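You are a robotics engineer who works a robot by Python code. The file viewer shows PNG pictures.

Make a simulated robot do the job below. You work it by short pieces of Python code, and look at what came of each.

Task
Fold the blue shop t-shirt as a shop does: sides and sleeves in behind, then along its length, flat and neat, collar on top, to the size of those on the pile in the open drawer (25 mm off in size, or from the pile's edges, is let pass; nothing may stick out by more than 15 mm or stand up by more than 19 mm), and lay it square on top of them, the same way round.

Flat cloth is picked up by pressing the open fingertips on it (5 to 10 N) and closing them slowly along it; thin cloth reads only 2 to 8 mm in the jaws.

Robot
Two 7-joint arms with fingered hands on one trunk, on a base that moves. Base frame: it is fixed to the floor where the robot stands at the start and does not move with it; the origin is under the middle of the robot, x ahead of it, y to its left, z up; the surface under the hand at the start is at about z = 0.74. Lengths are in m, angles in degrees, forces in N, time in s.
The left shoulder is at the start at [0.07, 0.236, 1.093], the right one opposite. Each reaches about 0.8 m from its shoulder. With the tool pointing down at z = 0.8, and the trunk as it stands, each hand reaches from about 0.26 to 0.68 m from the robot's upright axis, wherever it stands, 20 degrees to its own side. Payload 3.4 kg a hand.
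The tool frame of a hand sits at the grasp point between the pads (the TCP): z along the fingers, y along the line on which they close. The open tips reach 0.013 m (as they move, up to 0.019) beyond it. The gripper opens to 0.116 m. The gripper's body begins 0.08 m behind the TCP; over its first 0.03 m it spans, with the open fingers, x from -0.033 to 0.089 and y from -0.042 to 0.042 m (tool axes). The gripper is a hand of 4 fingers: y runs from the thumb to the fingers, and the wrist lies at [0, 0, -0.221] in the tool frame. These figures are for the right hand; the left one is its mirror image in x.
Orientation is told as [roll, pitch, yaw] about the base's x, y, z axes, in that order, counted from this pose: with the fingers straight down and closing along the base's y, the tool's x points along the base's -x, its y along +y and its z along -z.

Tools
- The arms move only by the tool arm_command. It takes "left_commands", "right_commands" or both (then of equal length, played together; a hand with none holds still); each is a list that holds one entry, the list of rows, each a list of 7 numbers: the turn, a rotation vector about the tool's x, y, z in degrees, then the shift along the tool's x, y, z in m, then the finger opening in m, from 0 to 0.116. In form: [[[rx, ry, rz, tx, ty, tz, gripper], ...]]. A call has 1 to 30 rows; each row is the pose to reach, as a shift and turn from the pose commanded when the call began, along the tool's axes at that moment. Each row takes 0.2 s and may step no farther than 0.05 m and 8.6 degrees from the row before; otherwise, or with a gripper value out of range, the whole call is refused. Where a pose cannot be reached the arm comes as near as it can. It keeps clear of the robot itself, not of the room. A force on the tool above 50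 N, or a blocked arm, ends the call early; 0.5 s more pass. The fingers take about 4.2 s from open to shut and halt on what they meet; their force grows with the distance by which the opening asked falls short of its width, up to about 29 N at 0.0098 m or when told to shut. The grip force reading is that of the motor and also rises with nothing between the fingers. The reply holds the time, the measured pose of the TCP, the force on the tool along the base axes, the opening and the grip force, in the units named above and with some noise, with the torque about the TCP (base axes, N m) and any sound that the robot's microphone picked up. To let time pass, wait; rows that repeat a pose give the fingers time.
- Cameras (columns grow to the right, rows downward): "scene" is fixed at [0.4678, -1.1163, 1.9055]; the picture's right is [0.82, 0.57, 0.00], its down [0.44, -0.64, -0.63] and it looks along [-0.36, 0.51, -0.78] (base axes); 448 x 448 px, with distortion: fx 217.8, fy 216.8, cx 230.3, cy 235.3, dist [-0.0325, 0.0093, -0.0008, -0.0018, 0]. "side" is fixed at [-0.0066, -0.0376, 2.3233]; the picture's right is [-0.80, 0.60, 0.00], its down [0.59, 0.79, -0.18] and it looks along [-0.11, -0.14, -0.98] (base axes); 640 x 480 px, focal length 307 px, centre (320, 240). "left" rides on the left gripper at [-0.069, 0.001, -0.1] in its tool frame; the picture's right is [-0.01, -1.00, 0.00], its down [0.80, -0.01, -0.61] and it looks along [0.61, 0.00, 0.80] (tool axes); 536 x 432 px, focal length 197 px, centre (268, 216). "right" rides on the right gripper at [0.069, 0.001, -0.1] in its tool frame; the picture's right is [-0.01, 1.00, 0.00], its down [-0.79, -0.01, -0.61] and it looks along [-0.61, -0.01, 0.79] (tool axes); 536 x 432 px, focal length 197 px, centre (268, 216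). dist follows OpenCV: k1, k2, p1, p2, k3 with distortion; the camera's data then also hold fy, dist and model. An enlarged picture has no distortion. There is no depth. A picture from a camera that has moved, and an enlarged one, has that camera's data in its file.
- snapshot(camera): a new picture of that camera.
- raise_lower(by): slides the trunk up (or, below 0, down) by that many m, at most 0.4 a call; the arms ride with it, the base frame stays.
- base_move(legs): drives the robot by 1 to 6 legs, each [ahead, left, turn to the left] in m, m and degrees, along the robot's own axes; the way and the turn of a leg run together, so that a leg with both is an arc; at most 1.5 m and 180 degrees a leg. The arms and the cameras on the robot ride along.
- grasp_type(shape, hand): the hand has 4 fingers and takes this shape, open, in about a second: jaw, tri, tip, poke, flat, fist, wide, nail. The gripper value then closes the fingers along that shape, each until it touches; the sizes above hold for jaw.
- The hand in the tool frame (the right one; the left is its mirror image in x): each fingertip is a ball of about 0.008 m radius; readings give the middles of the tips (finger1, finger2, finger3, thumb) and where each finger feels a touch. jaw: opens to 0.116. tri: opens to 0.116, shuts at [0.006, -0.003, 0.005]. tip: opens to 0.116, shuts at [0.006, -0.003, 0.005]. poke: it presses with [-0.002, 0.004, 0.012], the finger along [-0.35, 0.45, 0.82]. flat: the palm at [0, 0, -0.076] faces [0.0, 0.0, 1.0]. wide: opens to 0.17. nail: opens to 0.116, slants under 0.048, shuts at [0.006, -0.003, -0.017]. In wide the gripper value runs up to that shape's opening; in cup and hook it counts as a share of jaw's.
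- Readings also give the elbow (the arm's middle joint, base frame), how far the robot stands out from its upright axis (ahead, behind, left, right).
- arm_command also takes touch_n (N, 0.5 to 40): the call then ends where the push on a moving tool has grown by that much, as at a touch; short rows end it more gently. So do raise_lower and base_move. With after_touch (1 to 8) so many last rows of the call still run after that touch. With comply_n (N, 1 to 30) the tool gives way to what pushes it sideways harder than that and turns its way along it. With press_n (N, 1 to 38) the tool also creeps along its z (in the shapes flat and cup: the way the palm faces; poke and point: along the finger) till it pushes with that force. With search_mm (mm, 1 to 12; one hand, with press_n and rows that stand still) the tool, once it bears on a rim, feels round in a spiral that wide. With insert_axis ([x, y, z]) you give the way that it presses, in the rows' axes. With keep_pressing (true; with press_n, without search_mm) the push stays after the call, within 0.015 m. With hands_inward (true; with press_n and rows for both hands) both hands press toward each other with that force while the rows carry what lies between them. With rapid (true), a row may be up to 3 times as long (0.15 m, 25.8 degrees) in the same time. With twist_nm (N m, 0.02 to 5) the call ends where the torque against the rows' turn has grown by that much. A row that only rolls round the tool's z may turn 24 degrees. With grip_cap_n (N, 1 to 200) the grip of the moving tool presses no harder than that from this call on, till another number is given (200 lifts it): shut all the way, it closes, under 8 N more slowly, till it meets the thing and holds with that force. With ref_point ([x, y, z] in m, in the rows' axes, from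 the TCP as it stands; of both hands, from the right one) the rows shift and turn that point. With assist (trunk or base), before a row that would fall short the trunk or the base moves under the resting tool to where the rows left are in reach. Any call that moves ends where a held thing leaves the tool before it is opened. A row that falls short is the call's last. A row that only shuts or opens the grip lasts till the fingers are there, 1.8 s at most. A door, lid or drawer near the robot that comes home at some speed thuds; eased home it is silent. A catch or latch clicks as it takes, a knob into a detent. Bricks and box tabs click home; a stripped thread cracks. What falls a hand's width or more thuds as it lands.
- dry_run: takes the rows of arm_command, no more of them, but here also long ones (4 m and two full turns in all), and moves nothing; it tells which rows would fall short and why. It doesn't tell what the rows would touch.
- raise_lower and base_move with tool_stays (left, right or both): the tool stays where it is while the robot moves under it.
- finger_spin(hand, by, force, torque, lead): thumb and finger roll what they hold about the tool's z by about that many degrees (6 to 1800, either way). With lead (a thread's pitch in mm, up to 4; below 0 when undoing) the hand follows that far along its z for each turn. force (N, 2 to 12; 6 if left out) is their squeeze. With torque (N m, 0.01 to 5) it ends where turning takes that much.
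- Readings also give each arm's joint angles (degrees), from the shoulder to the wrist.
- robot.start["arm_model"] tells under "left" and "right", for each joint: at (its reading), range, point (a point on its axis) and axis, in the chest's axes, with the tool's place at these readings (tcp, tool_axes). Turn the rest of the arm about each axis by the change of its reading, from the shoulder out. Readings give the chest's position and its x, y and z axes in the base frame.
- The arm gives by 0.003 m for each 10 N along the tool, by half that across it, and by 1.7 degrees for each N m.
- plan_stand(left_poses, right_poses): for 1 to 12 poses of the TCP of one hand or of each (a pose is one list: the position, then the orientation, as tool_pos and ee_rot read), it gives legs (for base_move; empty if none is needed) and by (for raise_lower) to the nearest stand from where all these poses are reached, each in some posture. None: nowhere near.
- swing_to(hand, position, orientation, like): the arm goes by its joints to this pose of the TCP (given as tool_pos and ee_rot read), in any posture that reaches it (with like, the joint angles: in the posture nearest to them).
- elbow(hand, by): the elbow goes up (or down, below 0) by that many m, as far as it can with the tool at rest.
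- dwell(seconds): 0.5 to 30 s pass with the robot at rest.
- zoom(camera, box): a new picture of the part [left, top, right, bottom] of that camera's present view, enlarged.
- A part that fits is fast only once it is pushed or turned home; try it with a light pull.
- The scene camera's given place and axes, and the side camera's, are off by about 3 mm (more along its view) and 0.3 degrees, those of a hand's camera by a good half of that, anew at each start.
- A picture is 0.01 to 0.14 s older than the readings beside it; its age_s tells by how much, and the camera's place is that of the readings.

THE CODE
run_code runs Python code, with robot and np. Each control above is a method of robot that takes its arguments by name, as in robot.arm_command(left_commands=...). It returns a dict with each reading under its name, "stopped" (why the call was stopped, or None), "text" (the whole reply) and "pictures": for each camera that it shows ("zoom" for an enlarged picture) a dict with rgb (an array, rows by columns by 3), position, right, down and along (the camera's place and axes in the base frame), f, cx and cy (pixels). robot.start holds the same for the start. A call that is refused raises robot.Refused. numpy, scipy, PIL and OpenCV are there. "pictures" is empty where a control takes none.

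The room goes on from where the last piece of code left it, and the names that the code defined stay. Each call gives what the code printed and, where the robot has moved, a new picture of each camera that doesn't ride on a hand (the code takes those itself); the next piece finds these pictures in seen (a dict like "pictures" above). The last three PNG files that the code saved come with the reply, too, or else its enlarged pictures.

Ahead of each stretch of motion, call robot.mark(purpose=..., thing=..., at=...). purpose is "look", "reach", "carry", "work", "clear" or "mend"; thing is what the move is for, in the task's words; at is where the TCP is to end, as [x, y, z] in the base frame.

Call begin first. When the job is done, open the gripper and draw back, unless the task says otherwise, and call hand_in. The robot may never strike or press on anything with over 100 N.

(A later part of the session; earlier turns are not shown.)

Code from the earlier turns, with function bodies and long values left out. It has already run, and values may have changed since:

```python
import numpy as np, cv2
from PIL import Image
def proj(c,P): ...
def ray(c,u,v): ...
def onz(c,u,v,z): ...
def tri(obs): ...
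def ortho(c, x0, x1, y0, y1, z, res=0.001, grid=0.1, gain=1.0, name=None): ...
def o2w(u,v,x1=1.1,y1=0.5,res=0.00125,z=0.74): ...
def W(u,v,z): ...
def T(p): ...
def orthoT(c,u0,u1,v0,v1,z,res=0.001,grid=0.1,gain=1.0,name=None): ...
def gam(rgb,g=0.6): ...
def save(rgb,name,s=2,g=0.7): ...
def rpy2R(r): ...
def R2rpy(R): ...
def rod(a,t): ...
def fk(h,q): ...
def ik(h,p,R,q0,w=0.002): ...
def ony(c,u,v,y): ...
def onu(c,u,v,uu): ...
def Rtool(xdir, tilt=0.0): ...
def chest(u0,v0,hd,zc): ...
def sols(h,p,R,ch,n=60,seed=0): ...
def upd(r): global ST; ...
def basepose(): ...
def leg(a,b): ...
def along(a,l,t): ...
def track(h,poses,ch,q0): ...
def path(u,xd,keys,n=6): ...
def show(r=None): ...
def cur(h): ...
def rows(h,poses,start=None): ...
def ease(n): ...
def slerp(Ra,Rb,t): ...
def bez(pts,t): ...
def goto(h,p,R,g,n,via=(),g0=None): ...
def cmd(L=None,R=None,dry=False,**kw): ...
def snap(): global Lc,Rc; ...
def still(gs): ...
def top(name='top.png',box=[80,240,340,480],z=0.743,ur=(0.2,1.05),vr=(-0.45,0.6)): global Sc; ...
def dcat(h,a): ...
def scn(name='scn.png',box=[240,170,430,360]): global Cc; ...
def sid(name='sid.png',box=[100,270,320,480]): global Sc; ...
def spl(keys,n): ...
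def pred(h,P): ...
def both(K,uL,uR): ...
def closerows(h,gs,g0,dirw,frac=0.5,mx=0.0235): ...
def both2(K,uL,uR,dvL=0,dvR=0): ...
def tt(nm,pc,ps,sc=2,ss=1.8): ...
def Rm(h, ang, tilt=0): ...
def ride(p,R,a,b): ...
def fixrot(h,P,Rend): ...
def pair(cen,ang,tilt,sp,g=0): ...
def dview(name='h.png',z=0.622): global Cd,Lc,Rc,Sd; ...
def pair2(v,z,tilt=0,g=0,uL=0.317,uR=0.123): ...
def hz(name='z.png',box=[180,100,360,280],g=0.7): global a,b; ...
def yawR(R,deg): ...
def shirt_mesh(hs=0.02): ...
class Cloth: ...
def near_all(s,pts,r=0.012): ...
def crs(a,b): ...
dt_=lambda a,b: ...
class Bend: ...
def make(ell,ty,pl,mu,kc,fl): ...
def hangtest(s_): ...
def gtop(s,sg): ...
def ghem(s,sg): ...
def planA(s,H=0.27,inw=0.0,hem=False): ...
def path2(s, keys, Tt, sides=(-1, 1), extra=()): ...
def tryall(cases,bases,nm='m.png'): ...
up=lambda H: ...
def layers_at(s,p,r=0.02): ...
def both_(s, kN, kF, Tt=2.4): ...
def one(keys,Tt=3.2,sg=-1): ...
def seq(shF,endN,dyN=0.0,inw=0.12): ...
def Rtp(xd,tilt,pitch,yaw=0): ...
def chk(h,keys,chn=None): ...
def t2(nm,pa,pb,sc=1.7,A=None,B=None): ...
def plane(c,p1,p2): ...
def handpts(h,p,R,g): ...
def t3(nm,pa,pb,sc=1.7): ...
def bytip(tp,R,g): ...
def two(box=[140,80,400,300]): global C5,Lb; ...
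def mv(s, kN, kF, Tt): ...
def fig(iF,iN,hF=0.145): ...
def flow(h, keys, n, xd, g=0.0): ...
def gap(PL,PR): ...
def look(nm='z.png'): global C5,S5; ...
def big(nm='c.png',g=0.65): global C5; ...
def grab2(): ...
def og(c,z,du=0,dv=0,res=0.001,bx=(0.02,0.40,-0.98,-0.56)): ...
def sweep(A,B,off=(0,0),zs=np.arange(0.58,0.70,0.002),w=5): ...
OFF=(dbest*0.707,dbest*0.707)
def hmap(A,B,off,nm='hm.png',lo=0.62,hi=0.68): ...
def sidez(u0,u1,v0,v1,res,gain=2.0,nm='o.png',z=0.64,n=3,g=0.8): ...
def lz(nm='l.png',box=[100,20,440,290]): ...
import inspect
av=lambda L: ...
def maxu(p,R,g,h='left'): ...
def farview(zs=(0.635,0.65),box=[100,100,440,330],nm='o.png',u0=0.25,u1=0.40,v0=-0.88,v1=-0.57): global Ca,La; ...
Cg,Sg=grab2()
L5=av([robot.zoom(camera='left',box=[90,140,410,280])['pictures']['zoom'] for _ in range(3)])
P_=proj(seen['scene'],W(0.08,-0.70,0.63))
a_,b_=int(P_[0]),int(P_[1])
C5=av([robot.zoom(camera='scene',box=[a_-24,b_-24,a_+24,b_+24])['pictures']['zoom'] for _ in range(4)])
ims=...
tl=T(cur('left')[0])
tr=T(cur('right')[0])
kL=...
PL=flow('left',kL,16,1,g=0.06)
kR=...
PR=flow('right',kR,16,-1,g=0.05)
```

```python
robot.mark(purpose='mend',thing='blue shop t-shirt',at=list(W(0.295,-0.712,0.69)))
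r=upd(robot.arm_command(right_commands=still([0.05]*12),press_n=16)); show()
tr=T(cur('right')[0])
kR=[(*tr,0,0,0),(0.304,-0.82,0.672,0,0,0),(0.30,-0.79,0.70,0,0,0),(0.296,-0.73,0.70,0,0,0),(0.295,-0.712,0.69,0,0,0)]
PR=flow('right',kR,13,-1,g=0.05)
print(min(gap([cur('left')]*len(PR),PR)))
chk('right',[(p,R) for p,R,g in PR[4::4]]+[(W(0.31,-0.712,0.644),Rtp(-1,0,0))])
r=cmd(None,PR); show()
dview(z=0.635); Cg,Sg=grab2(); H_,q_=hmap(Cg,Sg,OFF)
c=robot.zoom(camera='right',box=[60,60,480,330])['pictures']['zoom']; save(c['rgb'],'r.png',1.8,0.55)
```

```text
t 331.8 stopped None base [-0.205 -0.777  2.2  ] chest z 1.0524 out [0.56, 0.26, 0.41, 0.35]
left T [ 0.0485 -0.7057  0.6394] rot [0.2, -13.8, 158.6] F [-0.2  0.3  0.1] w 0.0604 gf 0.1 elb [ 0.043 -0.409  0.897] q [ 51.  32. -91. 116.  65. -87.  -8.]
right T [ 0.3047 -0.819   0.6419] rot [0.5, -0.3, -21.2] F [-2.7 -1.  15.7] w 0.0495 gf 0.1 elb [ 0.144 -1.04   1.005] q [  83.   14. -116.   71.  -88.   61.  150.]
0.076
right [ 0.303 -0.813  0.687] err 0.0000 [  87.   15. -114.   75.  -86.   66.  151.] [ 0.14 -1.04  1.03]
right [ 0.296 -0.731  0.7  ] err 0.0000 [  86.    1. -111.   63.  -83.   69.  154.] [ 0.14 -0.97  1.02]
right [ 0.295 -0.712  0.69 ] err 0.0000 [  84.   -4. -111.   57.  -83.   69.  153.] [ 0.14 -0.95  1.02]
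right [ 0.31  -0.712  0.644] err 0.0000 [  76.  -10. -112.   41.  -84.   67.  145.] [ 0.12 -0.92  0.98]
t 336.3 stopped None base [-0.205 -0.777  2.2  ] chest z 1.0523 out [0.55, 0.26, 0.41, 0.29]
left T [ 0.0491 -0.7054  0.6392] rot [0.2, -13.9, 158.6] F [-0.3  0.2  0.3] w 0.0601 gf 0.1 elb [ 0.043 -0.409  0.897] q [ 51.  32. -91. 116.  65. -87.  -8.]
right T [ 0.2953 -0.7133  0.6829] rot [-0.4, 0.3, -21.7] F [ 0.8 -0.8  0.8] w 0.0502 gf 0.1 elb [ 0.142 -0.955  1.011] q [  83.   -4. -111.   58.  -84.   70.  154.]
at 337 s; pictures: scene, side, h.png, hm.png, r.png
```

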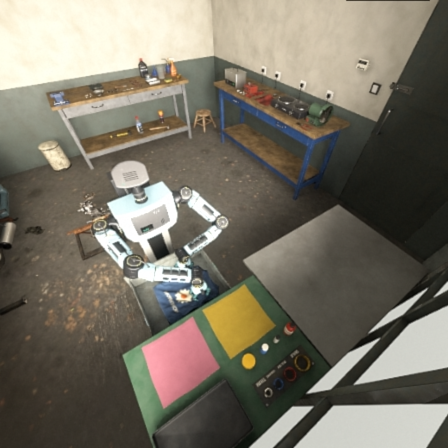

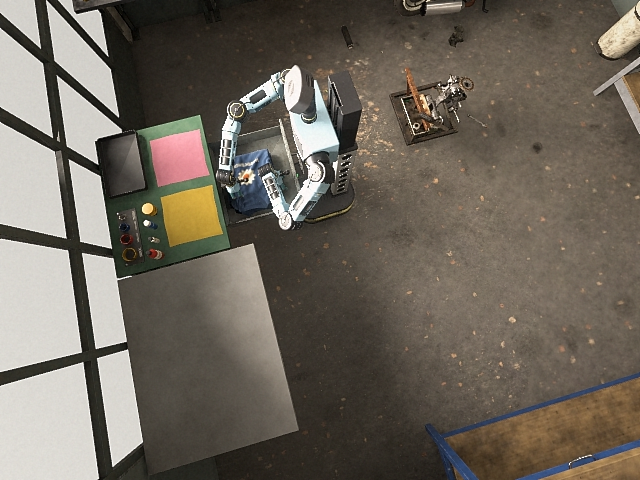

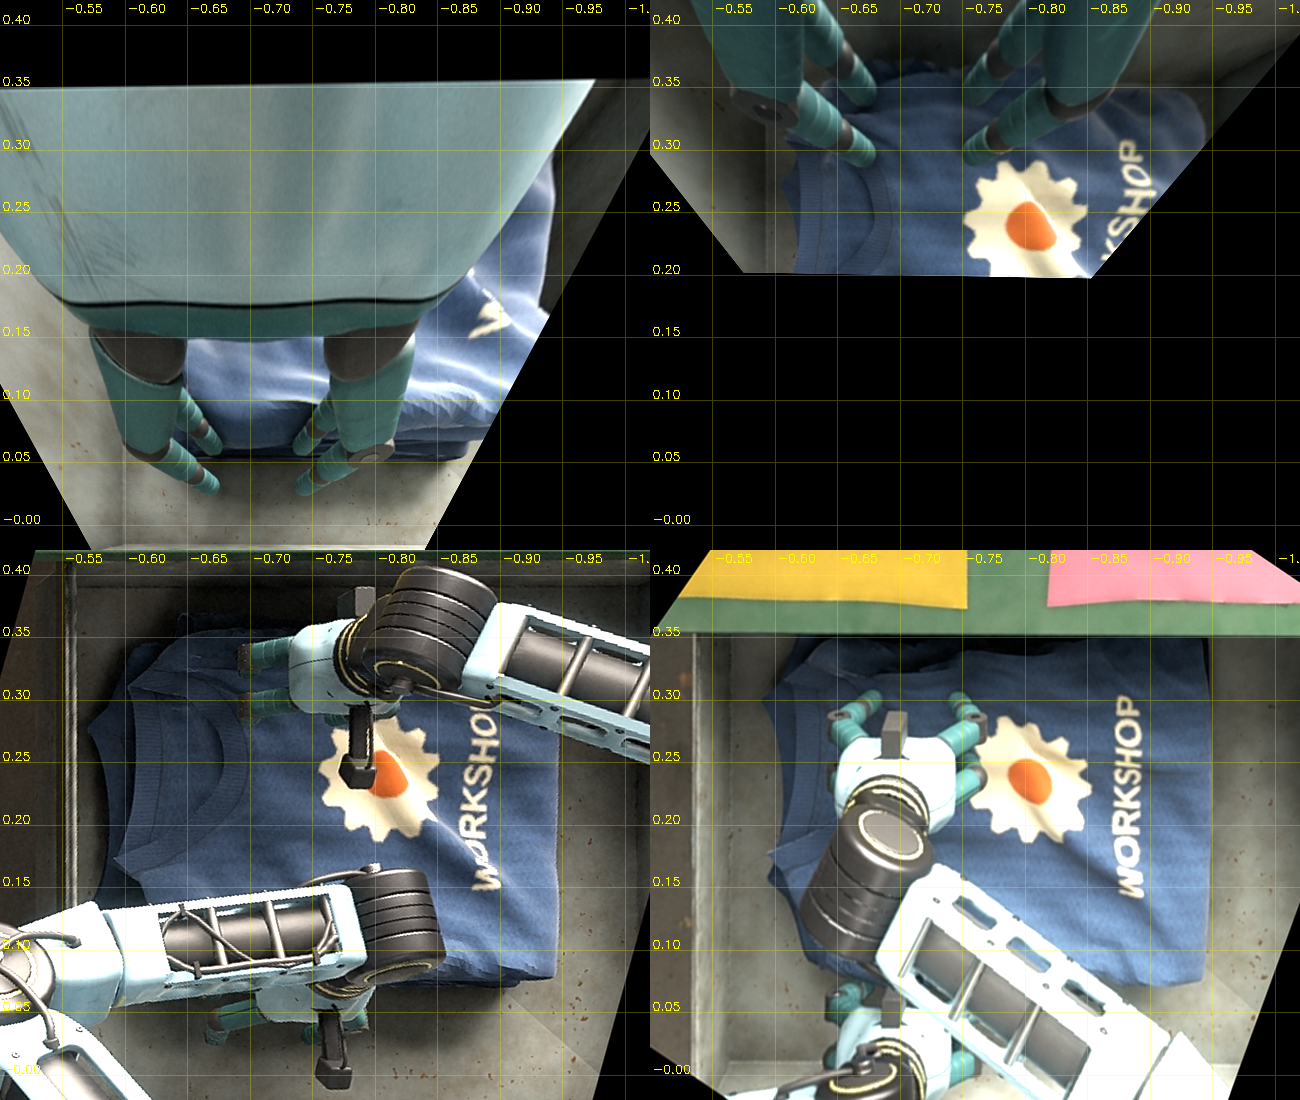

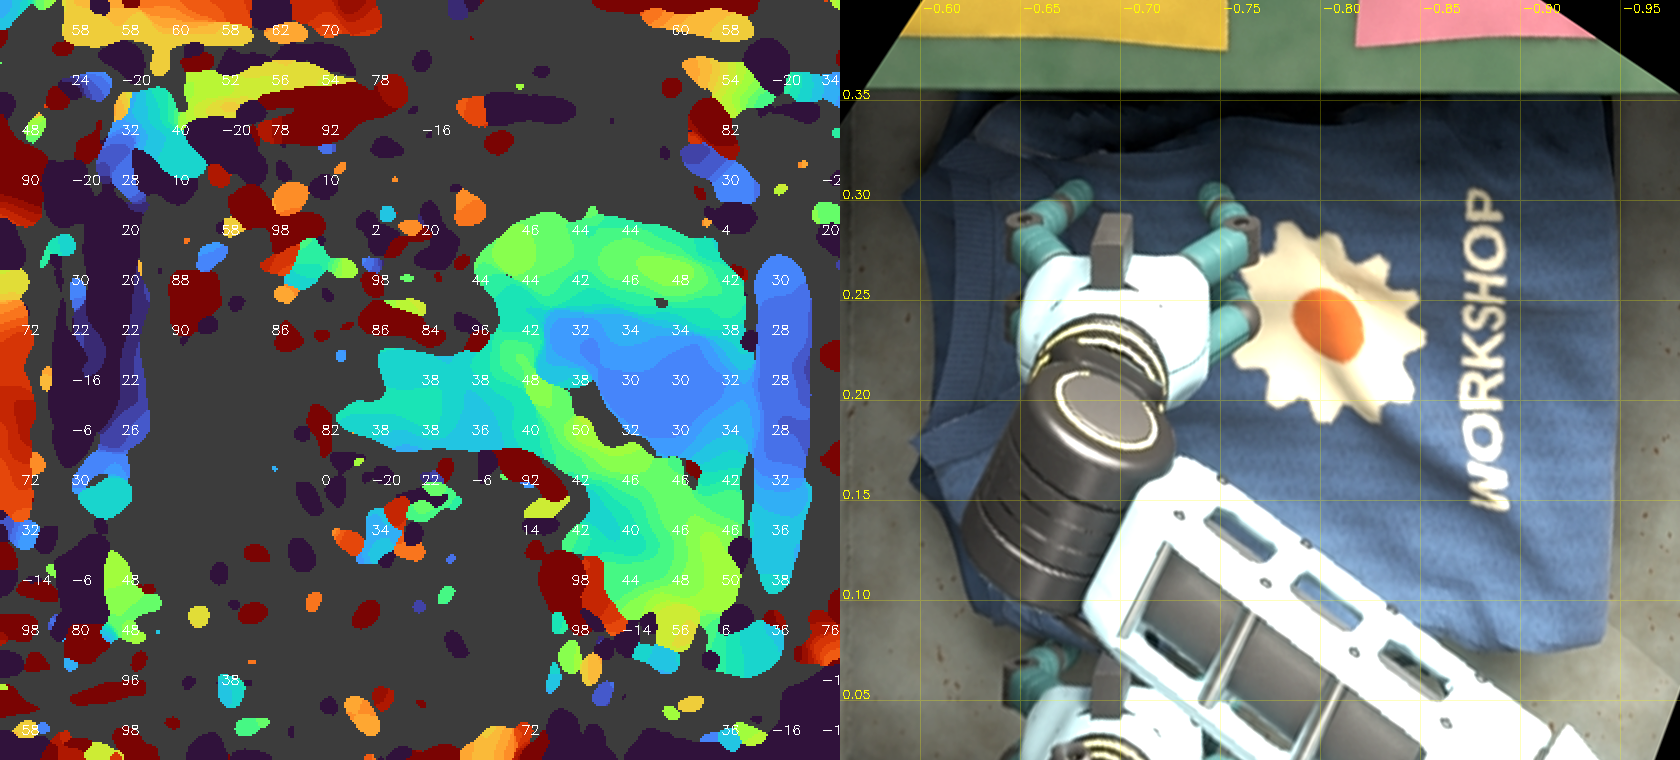

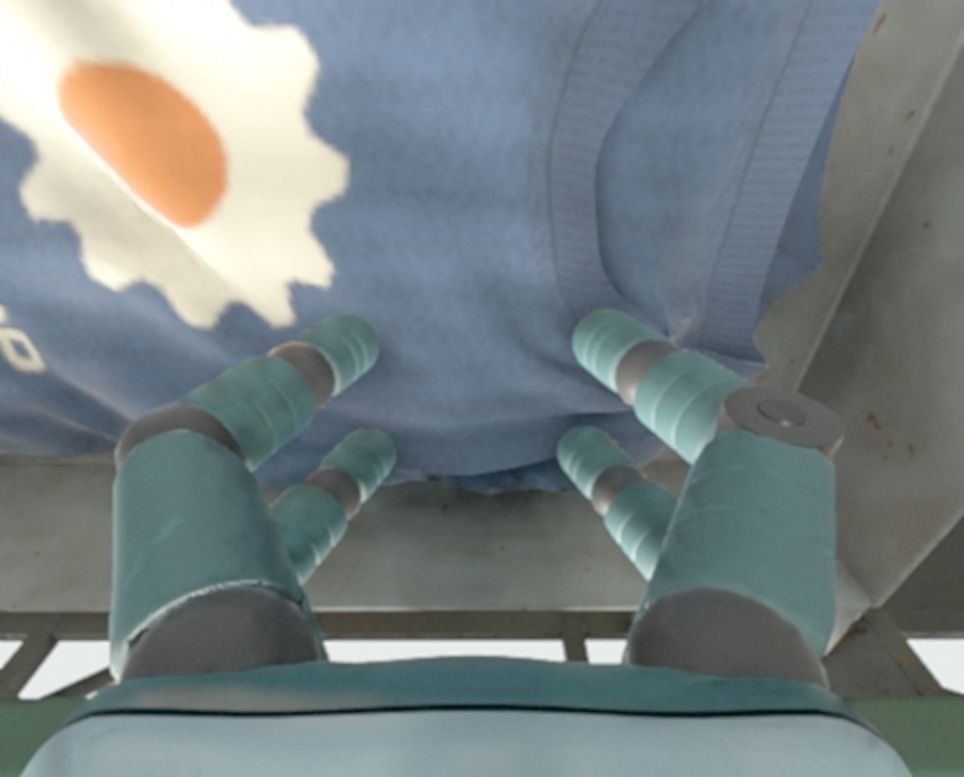

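```python
import os,glob
fs=sorted(glob.glob('*.png'),key=os.path.getmtime); print(os.getcwd(),len(fs)); print(' '.join(fs))
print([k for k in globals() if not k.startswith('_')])
```

```text
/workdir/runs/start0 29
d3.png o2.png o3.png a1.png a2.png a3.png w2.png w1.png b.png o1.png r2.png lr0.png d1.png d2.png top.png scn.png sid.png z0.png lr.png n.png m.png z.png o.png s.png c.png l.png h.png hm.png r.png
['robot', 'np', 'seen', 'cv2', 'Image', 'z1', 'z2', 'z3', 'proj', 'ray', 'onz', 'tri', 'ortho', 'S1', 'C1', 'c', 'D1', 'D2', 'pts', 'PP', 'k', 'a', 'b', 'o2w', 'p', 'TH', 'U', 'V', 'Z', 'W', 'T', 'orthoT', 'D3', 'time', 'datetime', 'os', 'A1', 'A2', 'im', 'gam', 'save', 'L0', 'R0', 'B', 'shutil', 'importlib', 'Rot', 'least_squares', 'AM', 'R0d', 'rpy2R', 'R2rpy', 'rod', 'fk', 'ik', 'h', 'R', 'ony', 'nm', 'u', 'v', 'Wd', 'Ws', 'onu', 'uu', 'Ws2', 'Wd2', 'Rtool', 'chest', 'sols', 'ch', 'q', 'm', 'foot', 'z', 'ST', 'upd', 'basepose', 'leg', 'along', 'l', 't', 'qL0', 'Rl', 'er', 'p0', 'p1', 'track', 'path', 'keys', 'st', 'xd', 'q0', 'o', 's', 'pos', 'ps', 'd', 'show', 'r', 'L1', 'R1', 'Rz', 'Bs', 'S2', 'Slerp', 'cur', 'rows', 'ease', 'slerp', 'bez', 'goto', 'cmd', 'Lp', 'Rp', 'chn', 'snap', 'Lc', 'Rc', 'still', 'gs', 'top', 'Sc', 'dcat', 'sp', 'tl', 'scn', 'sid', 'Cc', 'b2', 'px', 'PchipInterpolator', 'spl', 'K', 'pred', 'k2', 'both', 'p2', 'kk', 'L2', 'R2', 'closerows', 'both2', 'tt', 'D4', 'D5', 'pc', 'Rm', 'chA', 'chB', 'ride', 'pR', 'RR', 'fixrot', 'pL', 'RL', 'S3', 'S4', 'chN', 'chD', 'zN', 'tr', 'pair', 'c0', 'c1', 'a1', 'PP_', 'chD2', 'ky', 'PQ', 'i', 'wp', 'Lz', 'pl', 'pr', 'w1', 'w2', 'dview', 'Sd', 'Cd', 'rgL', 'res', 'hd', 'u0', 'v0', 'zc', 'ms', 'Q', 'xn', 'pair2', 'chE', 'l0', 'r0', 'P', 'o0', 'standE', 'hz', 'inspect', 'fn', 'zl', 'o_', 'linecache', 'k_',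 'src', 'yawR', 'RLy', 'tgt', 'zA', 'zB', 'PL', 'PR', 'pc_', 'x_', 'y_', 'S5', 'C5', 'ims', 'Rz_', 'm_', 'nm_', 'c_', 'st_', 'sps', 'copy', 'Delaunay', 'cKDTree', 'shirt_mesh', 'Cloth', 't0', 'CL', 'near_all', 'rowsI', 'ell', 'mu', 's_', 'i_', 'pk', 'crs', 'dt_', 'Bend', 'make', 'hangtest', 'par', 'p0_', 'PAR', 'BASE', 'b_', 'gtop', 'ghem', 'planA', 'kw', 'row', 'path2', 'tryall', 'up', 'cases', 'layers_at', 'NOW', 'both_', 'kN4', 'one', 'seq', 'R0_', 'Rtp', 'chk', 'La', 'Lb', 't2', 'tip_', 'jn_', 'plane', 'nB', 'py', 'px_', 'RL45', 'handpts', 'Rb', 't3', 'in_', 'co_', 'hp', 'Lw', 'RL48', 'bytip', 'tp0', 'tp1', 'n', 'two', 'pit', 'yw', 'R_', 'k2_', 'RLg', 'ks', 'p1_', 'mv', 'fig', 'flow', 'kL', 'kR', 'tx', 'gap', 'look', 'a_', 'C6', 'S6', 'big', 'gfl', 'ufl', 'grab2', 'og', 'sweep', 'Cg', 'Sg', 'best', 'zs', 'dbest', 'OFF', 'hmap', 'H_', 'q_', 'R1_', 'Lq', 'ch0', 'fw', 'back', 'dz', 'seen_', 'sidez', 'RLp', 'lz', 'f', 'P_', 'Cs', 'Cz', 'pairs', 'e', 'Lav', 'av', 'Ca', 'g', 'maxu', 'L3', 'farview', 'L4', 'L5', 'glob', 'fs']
at 337 s; pictures: none, as the robot has not moved
```

```python
for f_ in fs: print(f_,Image.open(f_).size,end='; ')
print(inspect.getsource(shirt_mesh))
for k in ['S1','S2','S3','S4','D1','D2','D3','D4','D5','Sc','Cc','C1','C6','S6','Bs','A1','A2']:
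    c=globals()[k]
    if isinstance(c,dict) and 'rgb' in c: print(k,c['rgb'].shape,np.round(T(c['position']),2),round(c['f']))
    else: print(k,type(c))
names=['top.png','sid.png','scn.png','d1.png','d2.png','o1.png']
ims=[Image.open(n).convert('RGB') for n in names]
ims=[im.resize((int(im.width*600/max(im.size)),int(im.height*600/max(im.size)))) for im in ims]
M=Image.new('RGB',(1800,1200))
for i,im in enumerate(ims): M.paste(im,(600*(i%3),600*(i//3)))
M.save('rev.png')
```

```text
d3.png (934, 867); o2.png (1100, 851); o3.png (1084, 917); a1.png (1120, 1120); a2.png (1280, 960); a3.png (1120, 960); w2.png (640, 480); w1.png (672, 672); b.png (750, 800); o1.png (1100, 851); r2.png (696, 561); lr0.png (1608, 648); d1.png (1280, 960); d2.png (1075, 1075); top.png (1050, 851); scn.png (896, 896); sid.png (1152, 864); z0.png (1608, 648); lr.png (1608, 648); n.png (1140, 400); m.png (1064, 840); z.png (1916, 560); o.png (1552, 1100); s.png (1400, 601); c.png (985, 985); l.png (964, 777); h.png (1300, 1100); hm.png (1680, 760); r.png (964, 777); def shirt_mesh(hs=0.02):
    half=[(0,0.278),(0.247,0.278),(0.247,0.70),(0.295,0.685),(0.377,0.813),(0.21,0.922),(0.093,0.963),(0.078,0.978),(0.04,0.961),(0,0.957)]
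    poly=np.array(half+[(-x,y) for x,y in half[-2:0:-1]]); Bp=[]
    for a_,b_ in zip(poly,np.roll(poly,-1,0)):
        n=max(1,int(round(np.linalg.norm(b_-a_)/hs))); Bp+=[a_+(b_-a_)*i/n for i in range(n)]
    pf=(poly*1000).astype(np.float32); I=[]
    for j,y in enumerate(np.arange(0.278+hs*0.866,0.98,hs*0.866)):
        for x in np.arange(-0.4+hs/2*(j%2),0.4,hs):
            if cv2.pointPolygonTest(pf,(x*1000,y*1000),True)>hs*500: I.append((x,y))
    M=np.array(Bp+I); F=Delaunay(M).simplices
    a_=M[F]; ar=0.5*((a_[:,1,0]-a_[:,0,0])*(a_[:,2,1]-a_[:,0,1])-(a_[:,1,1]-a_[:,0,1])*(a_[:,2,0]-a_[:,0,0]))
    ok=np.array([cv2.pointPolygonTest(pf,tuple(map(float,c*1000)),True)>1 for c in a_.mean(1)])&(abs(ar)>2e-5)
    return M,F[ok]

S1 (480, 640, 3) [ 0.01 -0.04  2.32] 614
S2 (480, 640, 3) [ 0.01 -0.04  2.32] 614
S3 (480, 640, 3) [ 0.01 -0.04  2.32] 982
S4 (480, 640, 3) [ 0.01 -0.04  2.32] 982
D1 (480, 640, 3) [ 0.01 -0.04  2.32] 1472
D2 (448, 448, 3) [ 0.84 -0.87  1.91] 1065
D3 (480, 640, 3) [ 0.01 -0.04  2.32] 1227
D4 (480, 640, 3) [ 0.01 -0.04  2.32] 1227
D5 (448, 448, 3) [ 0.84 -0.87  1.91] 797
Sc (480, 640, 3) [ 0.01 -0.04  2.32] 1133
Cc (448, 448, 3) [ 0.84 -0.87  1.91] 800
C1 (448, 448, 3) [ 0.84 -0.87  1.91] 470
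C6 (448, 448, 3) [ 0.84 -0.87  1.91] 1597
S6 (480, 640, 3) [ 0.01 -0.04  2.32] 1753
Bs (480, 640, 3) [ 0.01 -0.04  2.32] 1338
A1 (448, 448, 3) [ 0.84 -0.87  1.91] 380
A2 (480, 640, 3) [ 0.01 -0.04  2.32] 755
at 337 s; pictures: rev.png
```

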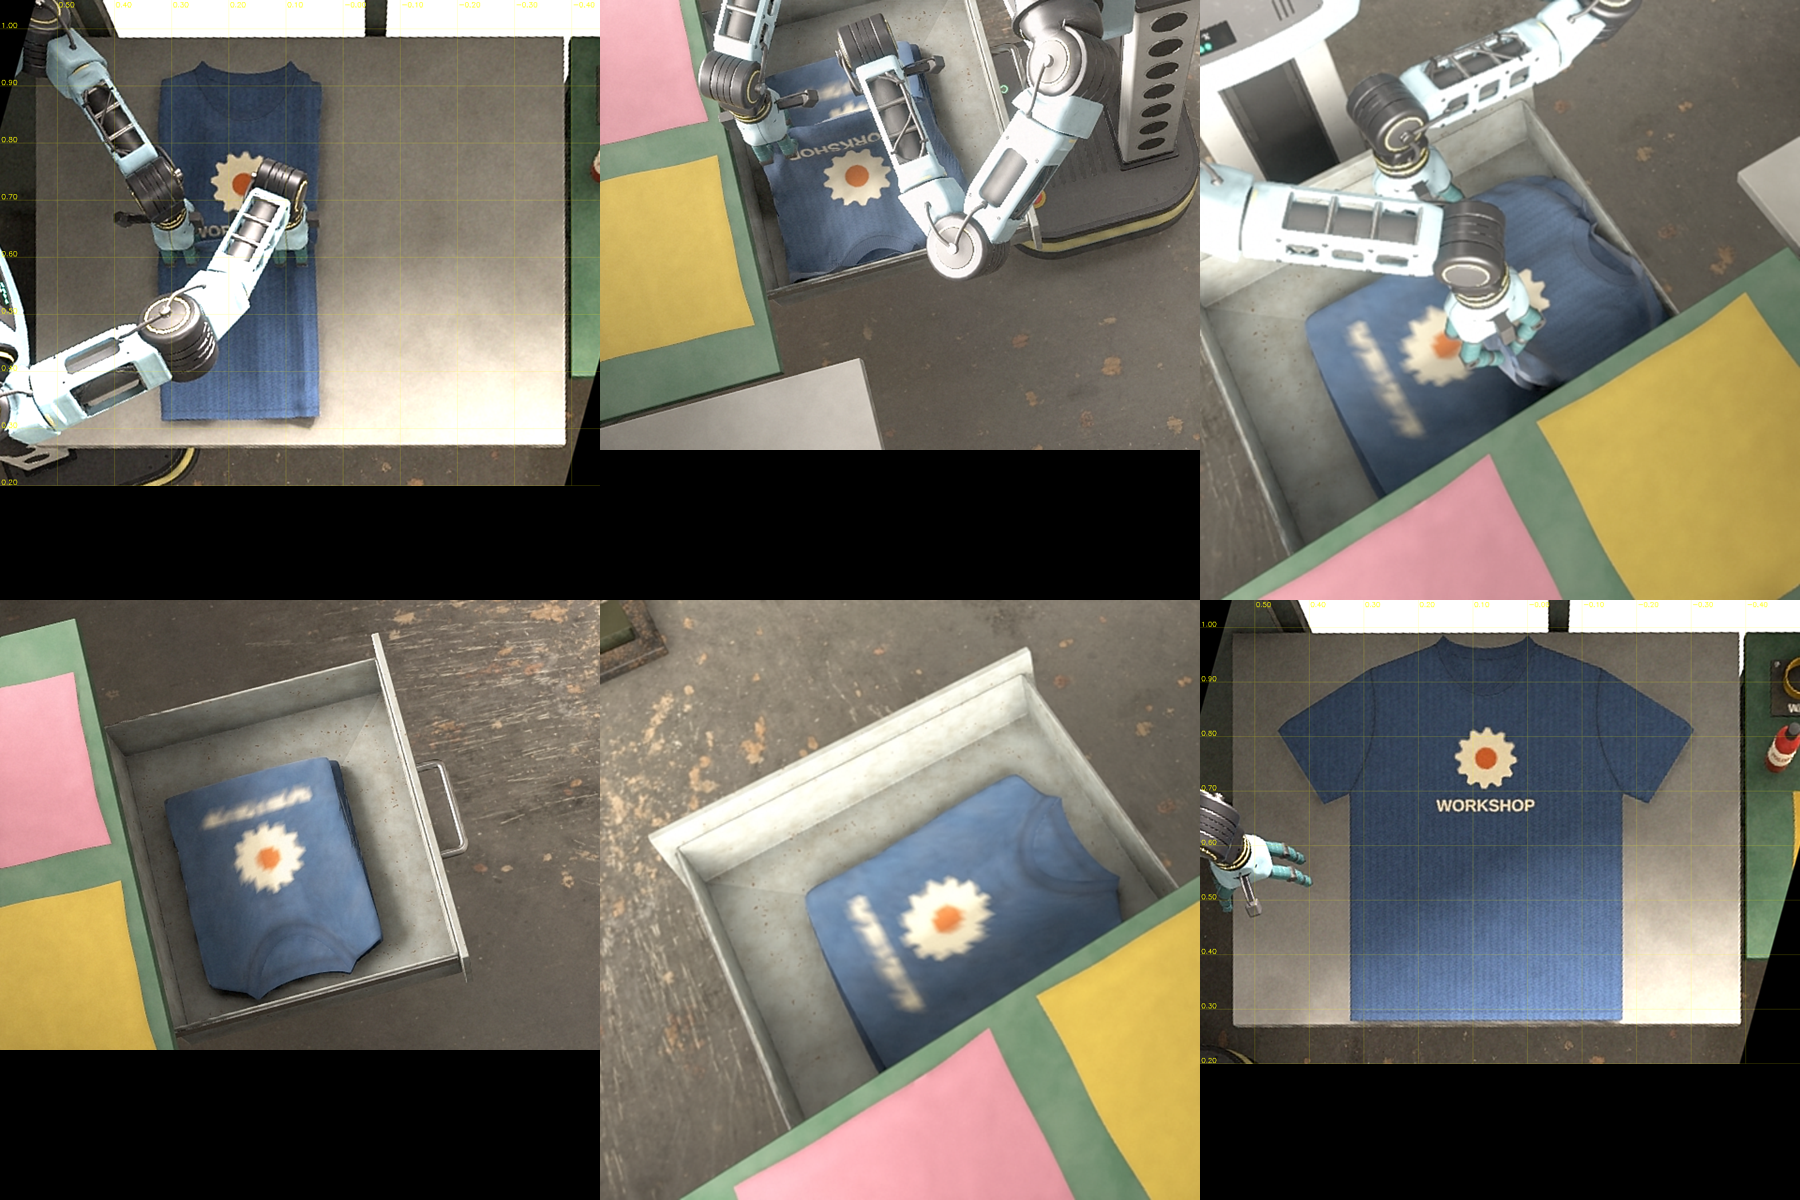

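```python
robot.mark(purpose='mend',thing='blue shop t-shirt',at=list(W(0.116,-0.712,0.644)))
tl=T(cur('left')[0]); tr=T(cur('right')[0])
kL=[(*tl,0,14,0),(0.045,-0.706,0.665,0,12,0),(0.075,-0.710,0.684,0,6,0),(0.102,-0.712,0.672,0,0,0),(0.110,-0.712,0.657,0,0,0),(0.116,-0.712,0.645,0,0,0)]
PL=flow('left',kL,15,1,g=0.06)
kR=[(*tr,0,0,0),(0.295,-0.713,0.674,0,0,0),(0.299,-0.709,0.660,0,0,0),(0.304,-0.705,0.645,0,0,0)]
PR=flow('right',kR,9,-1,g=0.05); PR=PR+[PR[-1]]*6
print(min(gap(PL,PR)),cmd(PL,PR,dry=True)['text'][:60])
r=cmd(PL,PR); show()
r=upd(robot.arm_command(left_commands=still([0.06]*5),right_commands=still([0.05]*5),press_n=8)); show()
dview(z=0.635); big(); hz(box=[100,40,440,300],name='l.png',g=0.6)
```

```text
0.043 every row is in reach
left fingertips at the last pose, as n
t 340.8 stopped None base [-0.205 -0.777  2.2  ] chest z 1.0523 out [0.56, 0.26, 0.4, 0.3]
left T [ 0.1156 -0.7123  0.645 ] rot [-0.2, 0.0, 158.7] F [-0.7 -0.2  1.4] w 0.0604 gf 0.0 elb [ 0.055 -0.417  0.907] q [ 55.  30. -91. 114.  54. -86.  -7.]
right T [ 0.3039 -0.7052  0.646 ] rot [-0.1, 0.1, -21.2] F [-0.8 -1.9  3.2] w 0.0498 gf 0.0 elb [ 0.129 -0.929  0.984] q [  77.   -9. -112.   45.  -85.   67.  148.]
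t 342.1 stopped None base [-0.205 -0.777  2.2  ] chest z 1.0524 out [0.56, 0.26, 0.4, 0.3]
left T [ 0.1156 -0.7126  0.6418] rot [-0.1, 0.0, 158.7] F [-1.7 -0.1  5.6] w 0.0601 gf 0.1 elb [ 0.054 -0.418  0.906] q [ 54.  30. -91. 113.  54. -85.  -7.]
right T [ 0.3036 -0.7052  0.6435] rot [0.0, 0.0, -21.2] F [-0.8 -0.5  5.5] w 0.0498 gf 0.0 elb [ 0.128 -0.927  0.982] q [  77.  -10. -112.   44.  -85.   67.  148.]
at 344 s; pictures: scene, side, h.png, c.png, l.png
```

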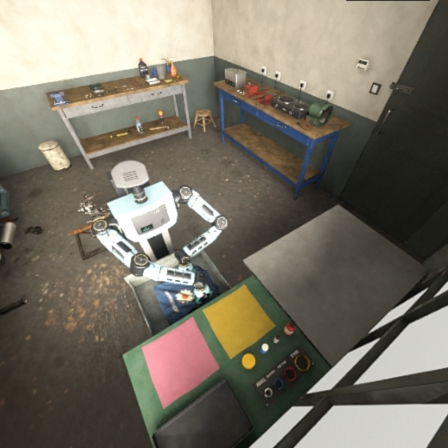

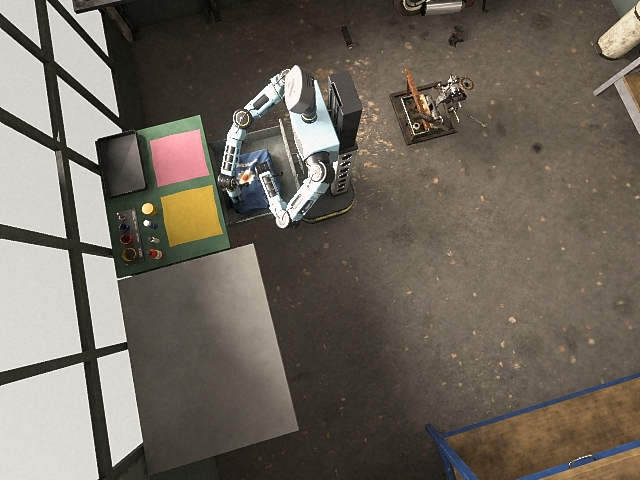

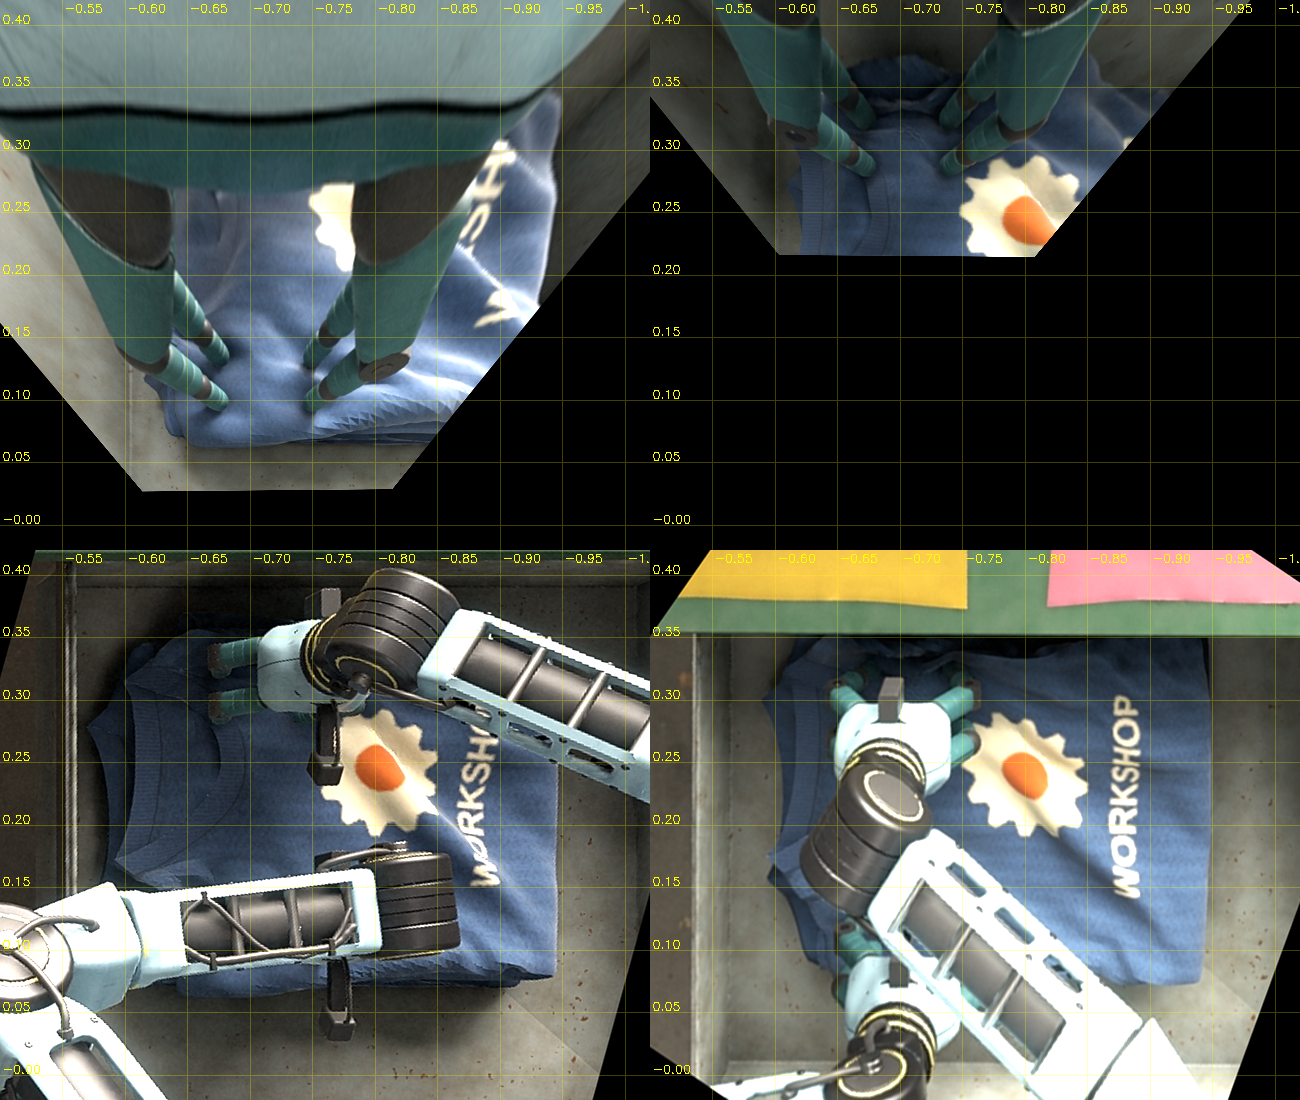

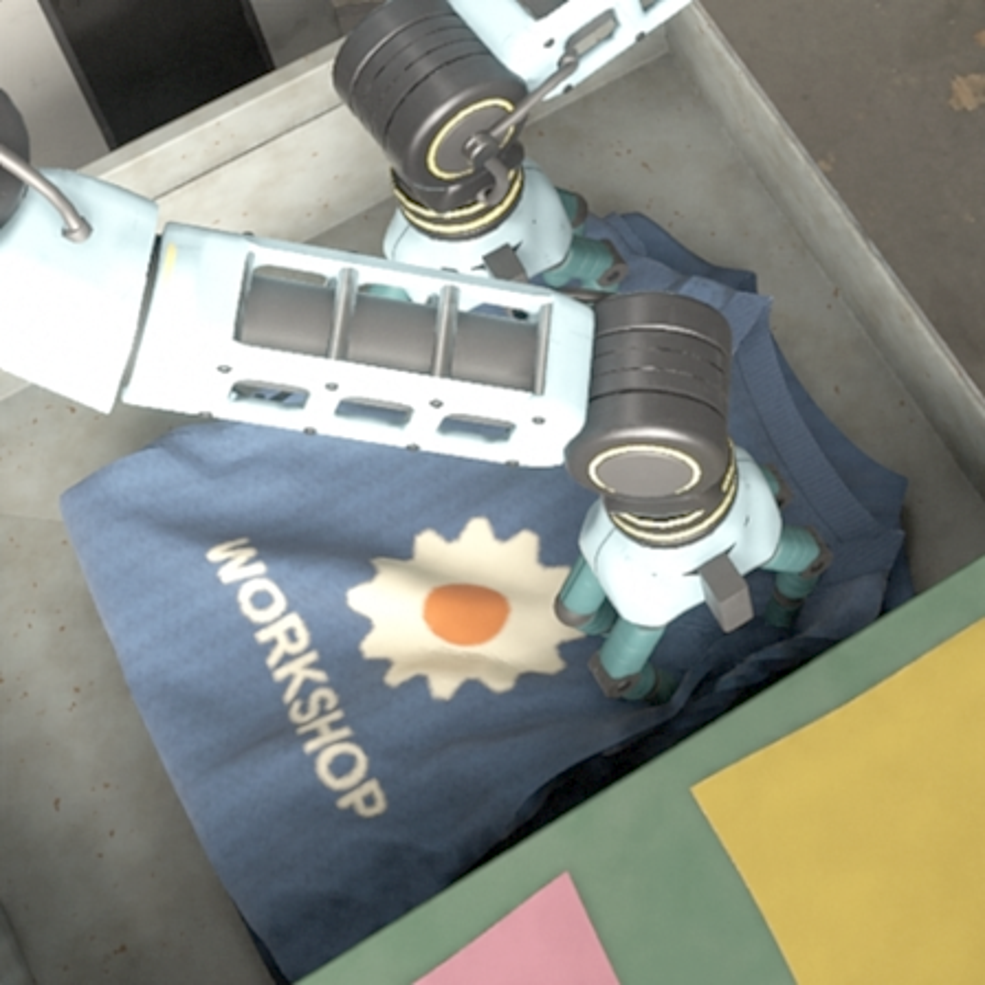

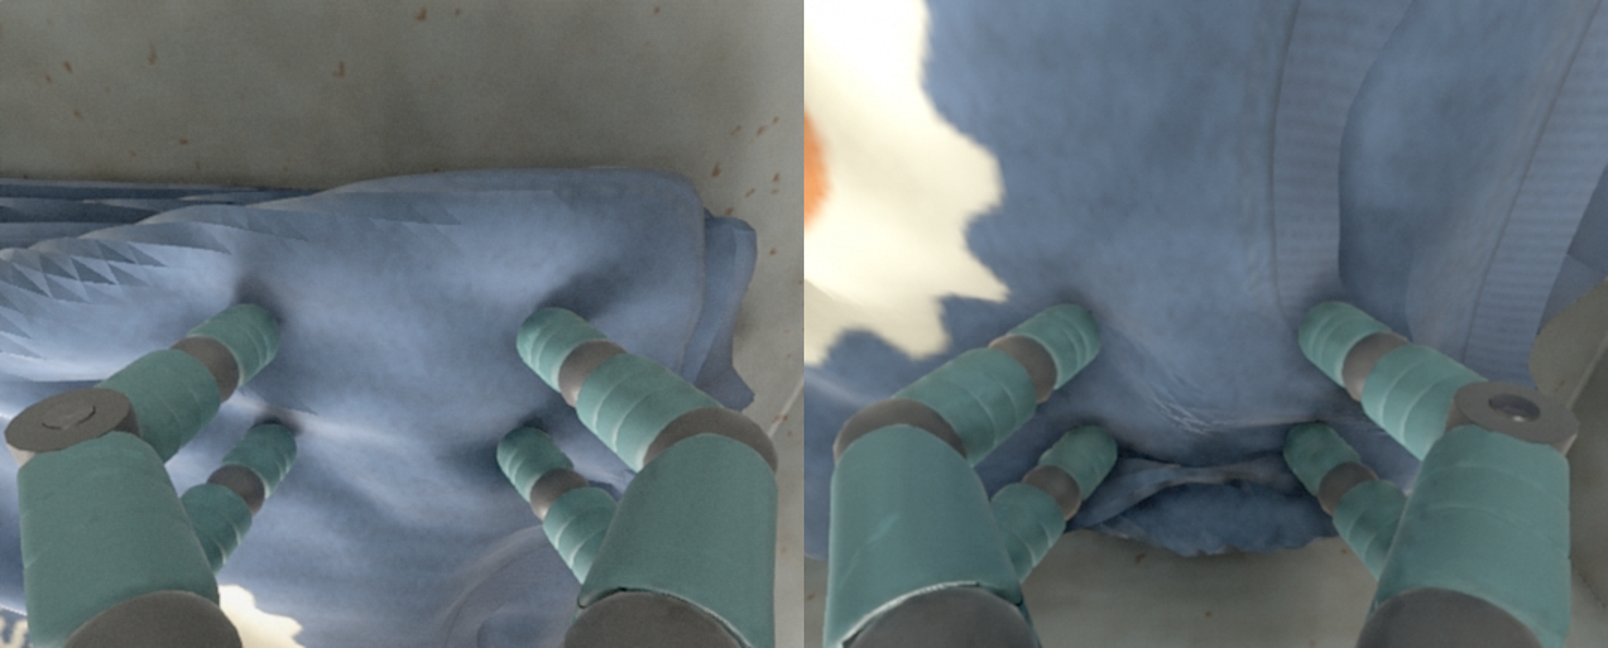

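```python
robot.mark(purpose='mend',thing='blue shop t-shirt',at=list(W(0.302,-0.868,0.644)))
tl=T(cur('left')[0]); tr=T(cur('right')[0])
kL=[(*tl,0,0,0),(0.115,-0.714,0.675,0,0,0),(0.112,-0.80,0.70,0,0,0),(0.110,-0.872,0.685,0,0,0),(0.110,-0.874,0.664,0,0,0),(0.113,-0.868,0.651,0,0,0),(0.116,-0.862,0.644,0,0,0)]
PL=flow('left',kL,24,1,g=0.06)
kR=[(*tr,0,0,0),(0.303,-0.707,0.68,0,0,0),(0.298,-0.77,0.70,0,0,0),(0.293,-0.835,0.682,0,0,0),(0.293,-0.843,0.655,0,0,0),(0.297,-0.855,0.6465,0,0,0),(0.302,-0.868,0.6445,0,0,0)]
PR=flow('right',kR,24,-1,g=0.05)
print(min(gap(PL,PR)),cmd(PL,PR,dry=True)['text'][:60])
r=cmd(PL,PR); show()
r=upd(robot.arm_command(left_commands=still([0.06]*5),right_commands=still([0.05]*5),press_n=8)); show()
dview(z=0.635); Cg,Sg=grab2(); H_,q_=hmap(Cg,Sg,OFF); big()
```

```text
0.039 every row is in reach
left fingertips at the last pose, as n
t 349.4 stopped None base [-0.205 -0.777  2.2  ] chest z 1.0523 out [0.55, 0.26, 0.29, 0.4]
left T [ 0.1151 -0.8632  0.6425] rot [-0.1, -0.1, 158.7] F [-0.9 -2.2  4.2] w 0.0597 gf 0.1 elb [ 0.078 -0.562  0.891] q [ 54.  -1. -91.  88.  54. -88.  -2.]
right T [ 0.303  -0.8682  0.6436] rot [0.2, -0.2, -21.2] F [-0.7  1.5  3.2] w 0.0502 gf 0.1 elb [ 0.137 -1.082  1.011] q [  84.   23. -115.   78.  -90.   61.  149.]
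t 350.9 stopped None base [-0.205 -0.777  2.2  ] chest z 1.0524 out [0.55, 0.26, 0.29, 0.4]
left T [ 0.1151 -0.8632  0.642 ] rot [-0.1, -0.1, 158.7] F [-0.2 -2.6  6.2] w 0.0604 gf 0.1 elb [ 0.077 -0.561  0.891] q [ 54.  -1. -92.  88.  54. -88.  -3.]
right T [ 0.3033 -0.8685  0.6417] rot [0.3, -0.3, -21.2] F [-1.1  1.6  6.4] w 0.0502 gf 0.1 elb [ 0.137 -1.081  1.01 ] q [  83.   23. -115.   78.  -90.   61.  148.]
at 354 s; pictures: scene, side, h.png, hm.png, c.png
```

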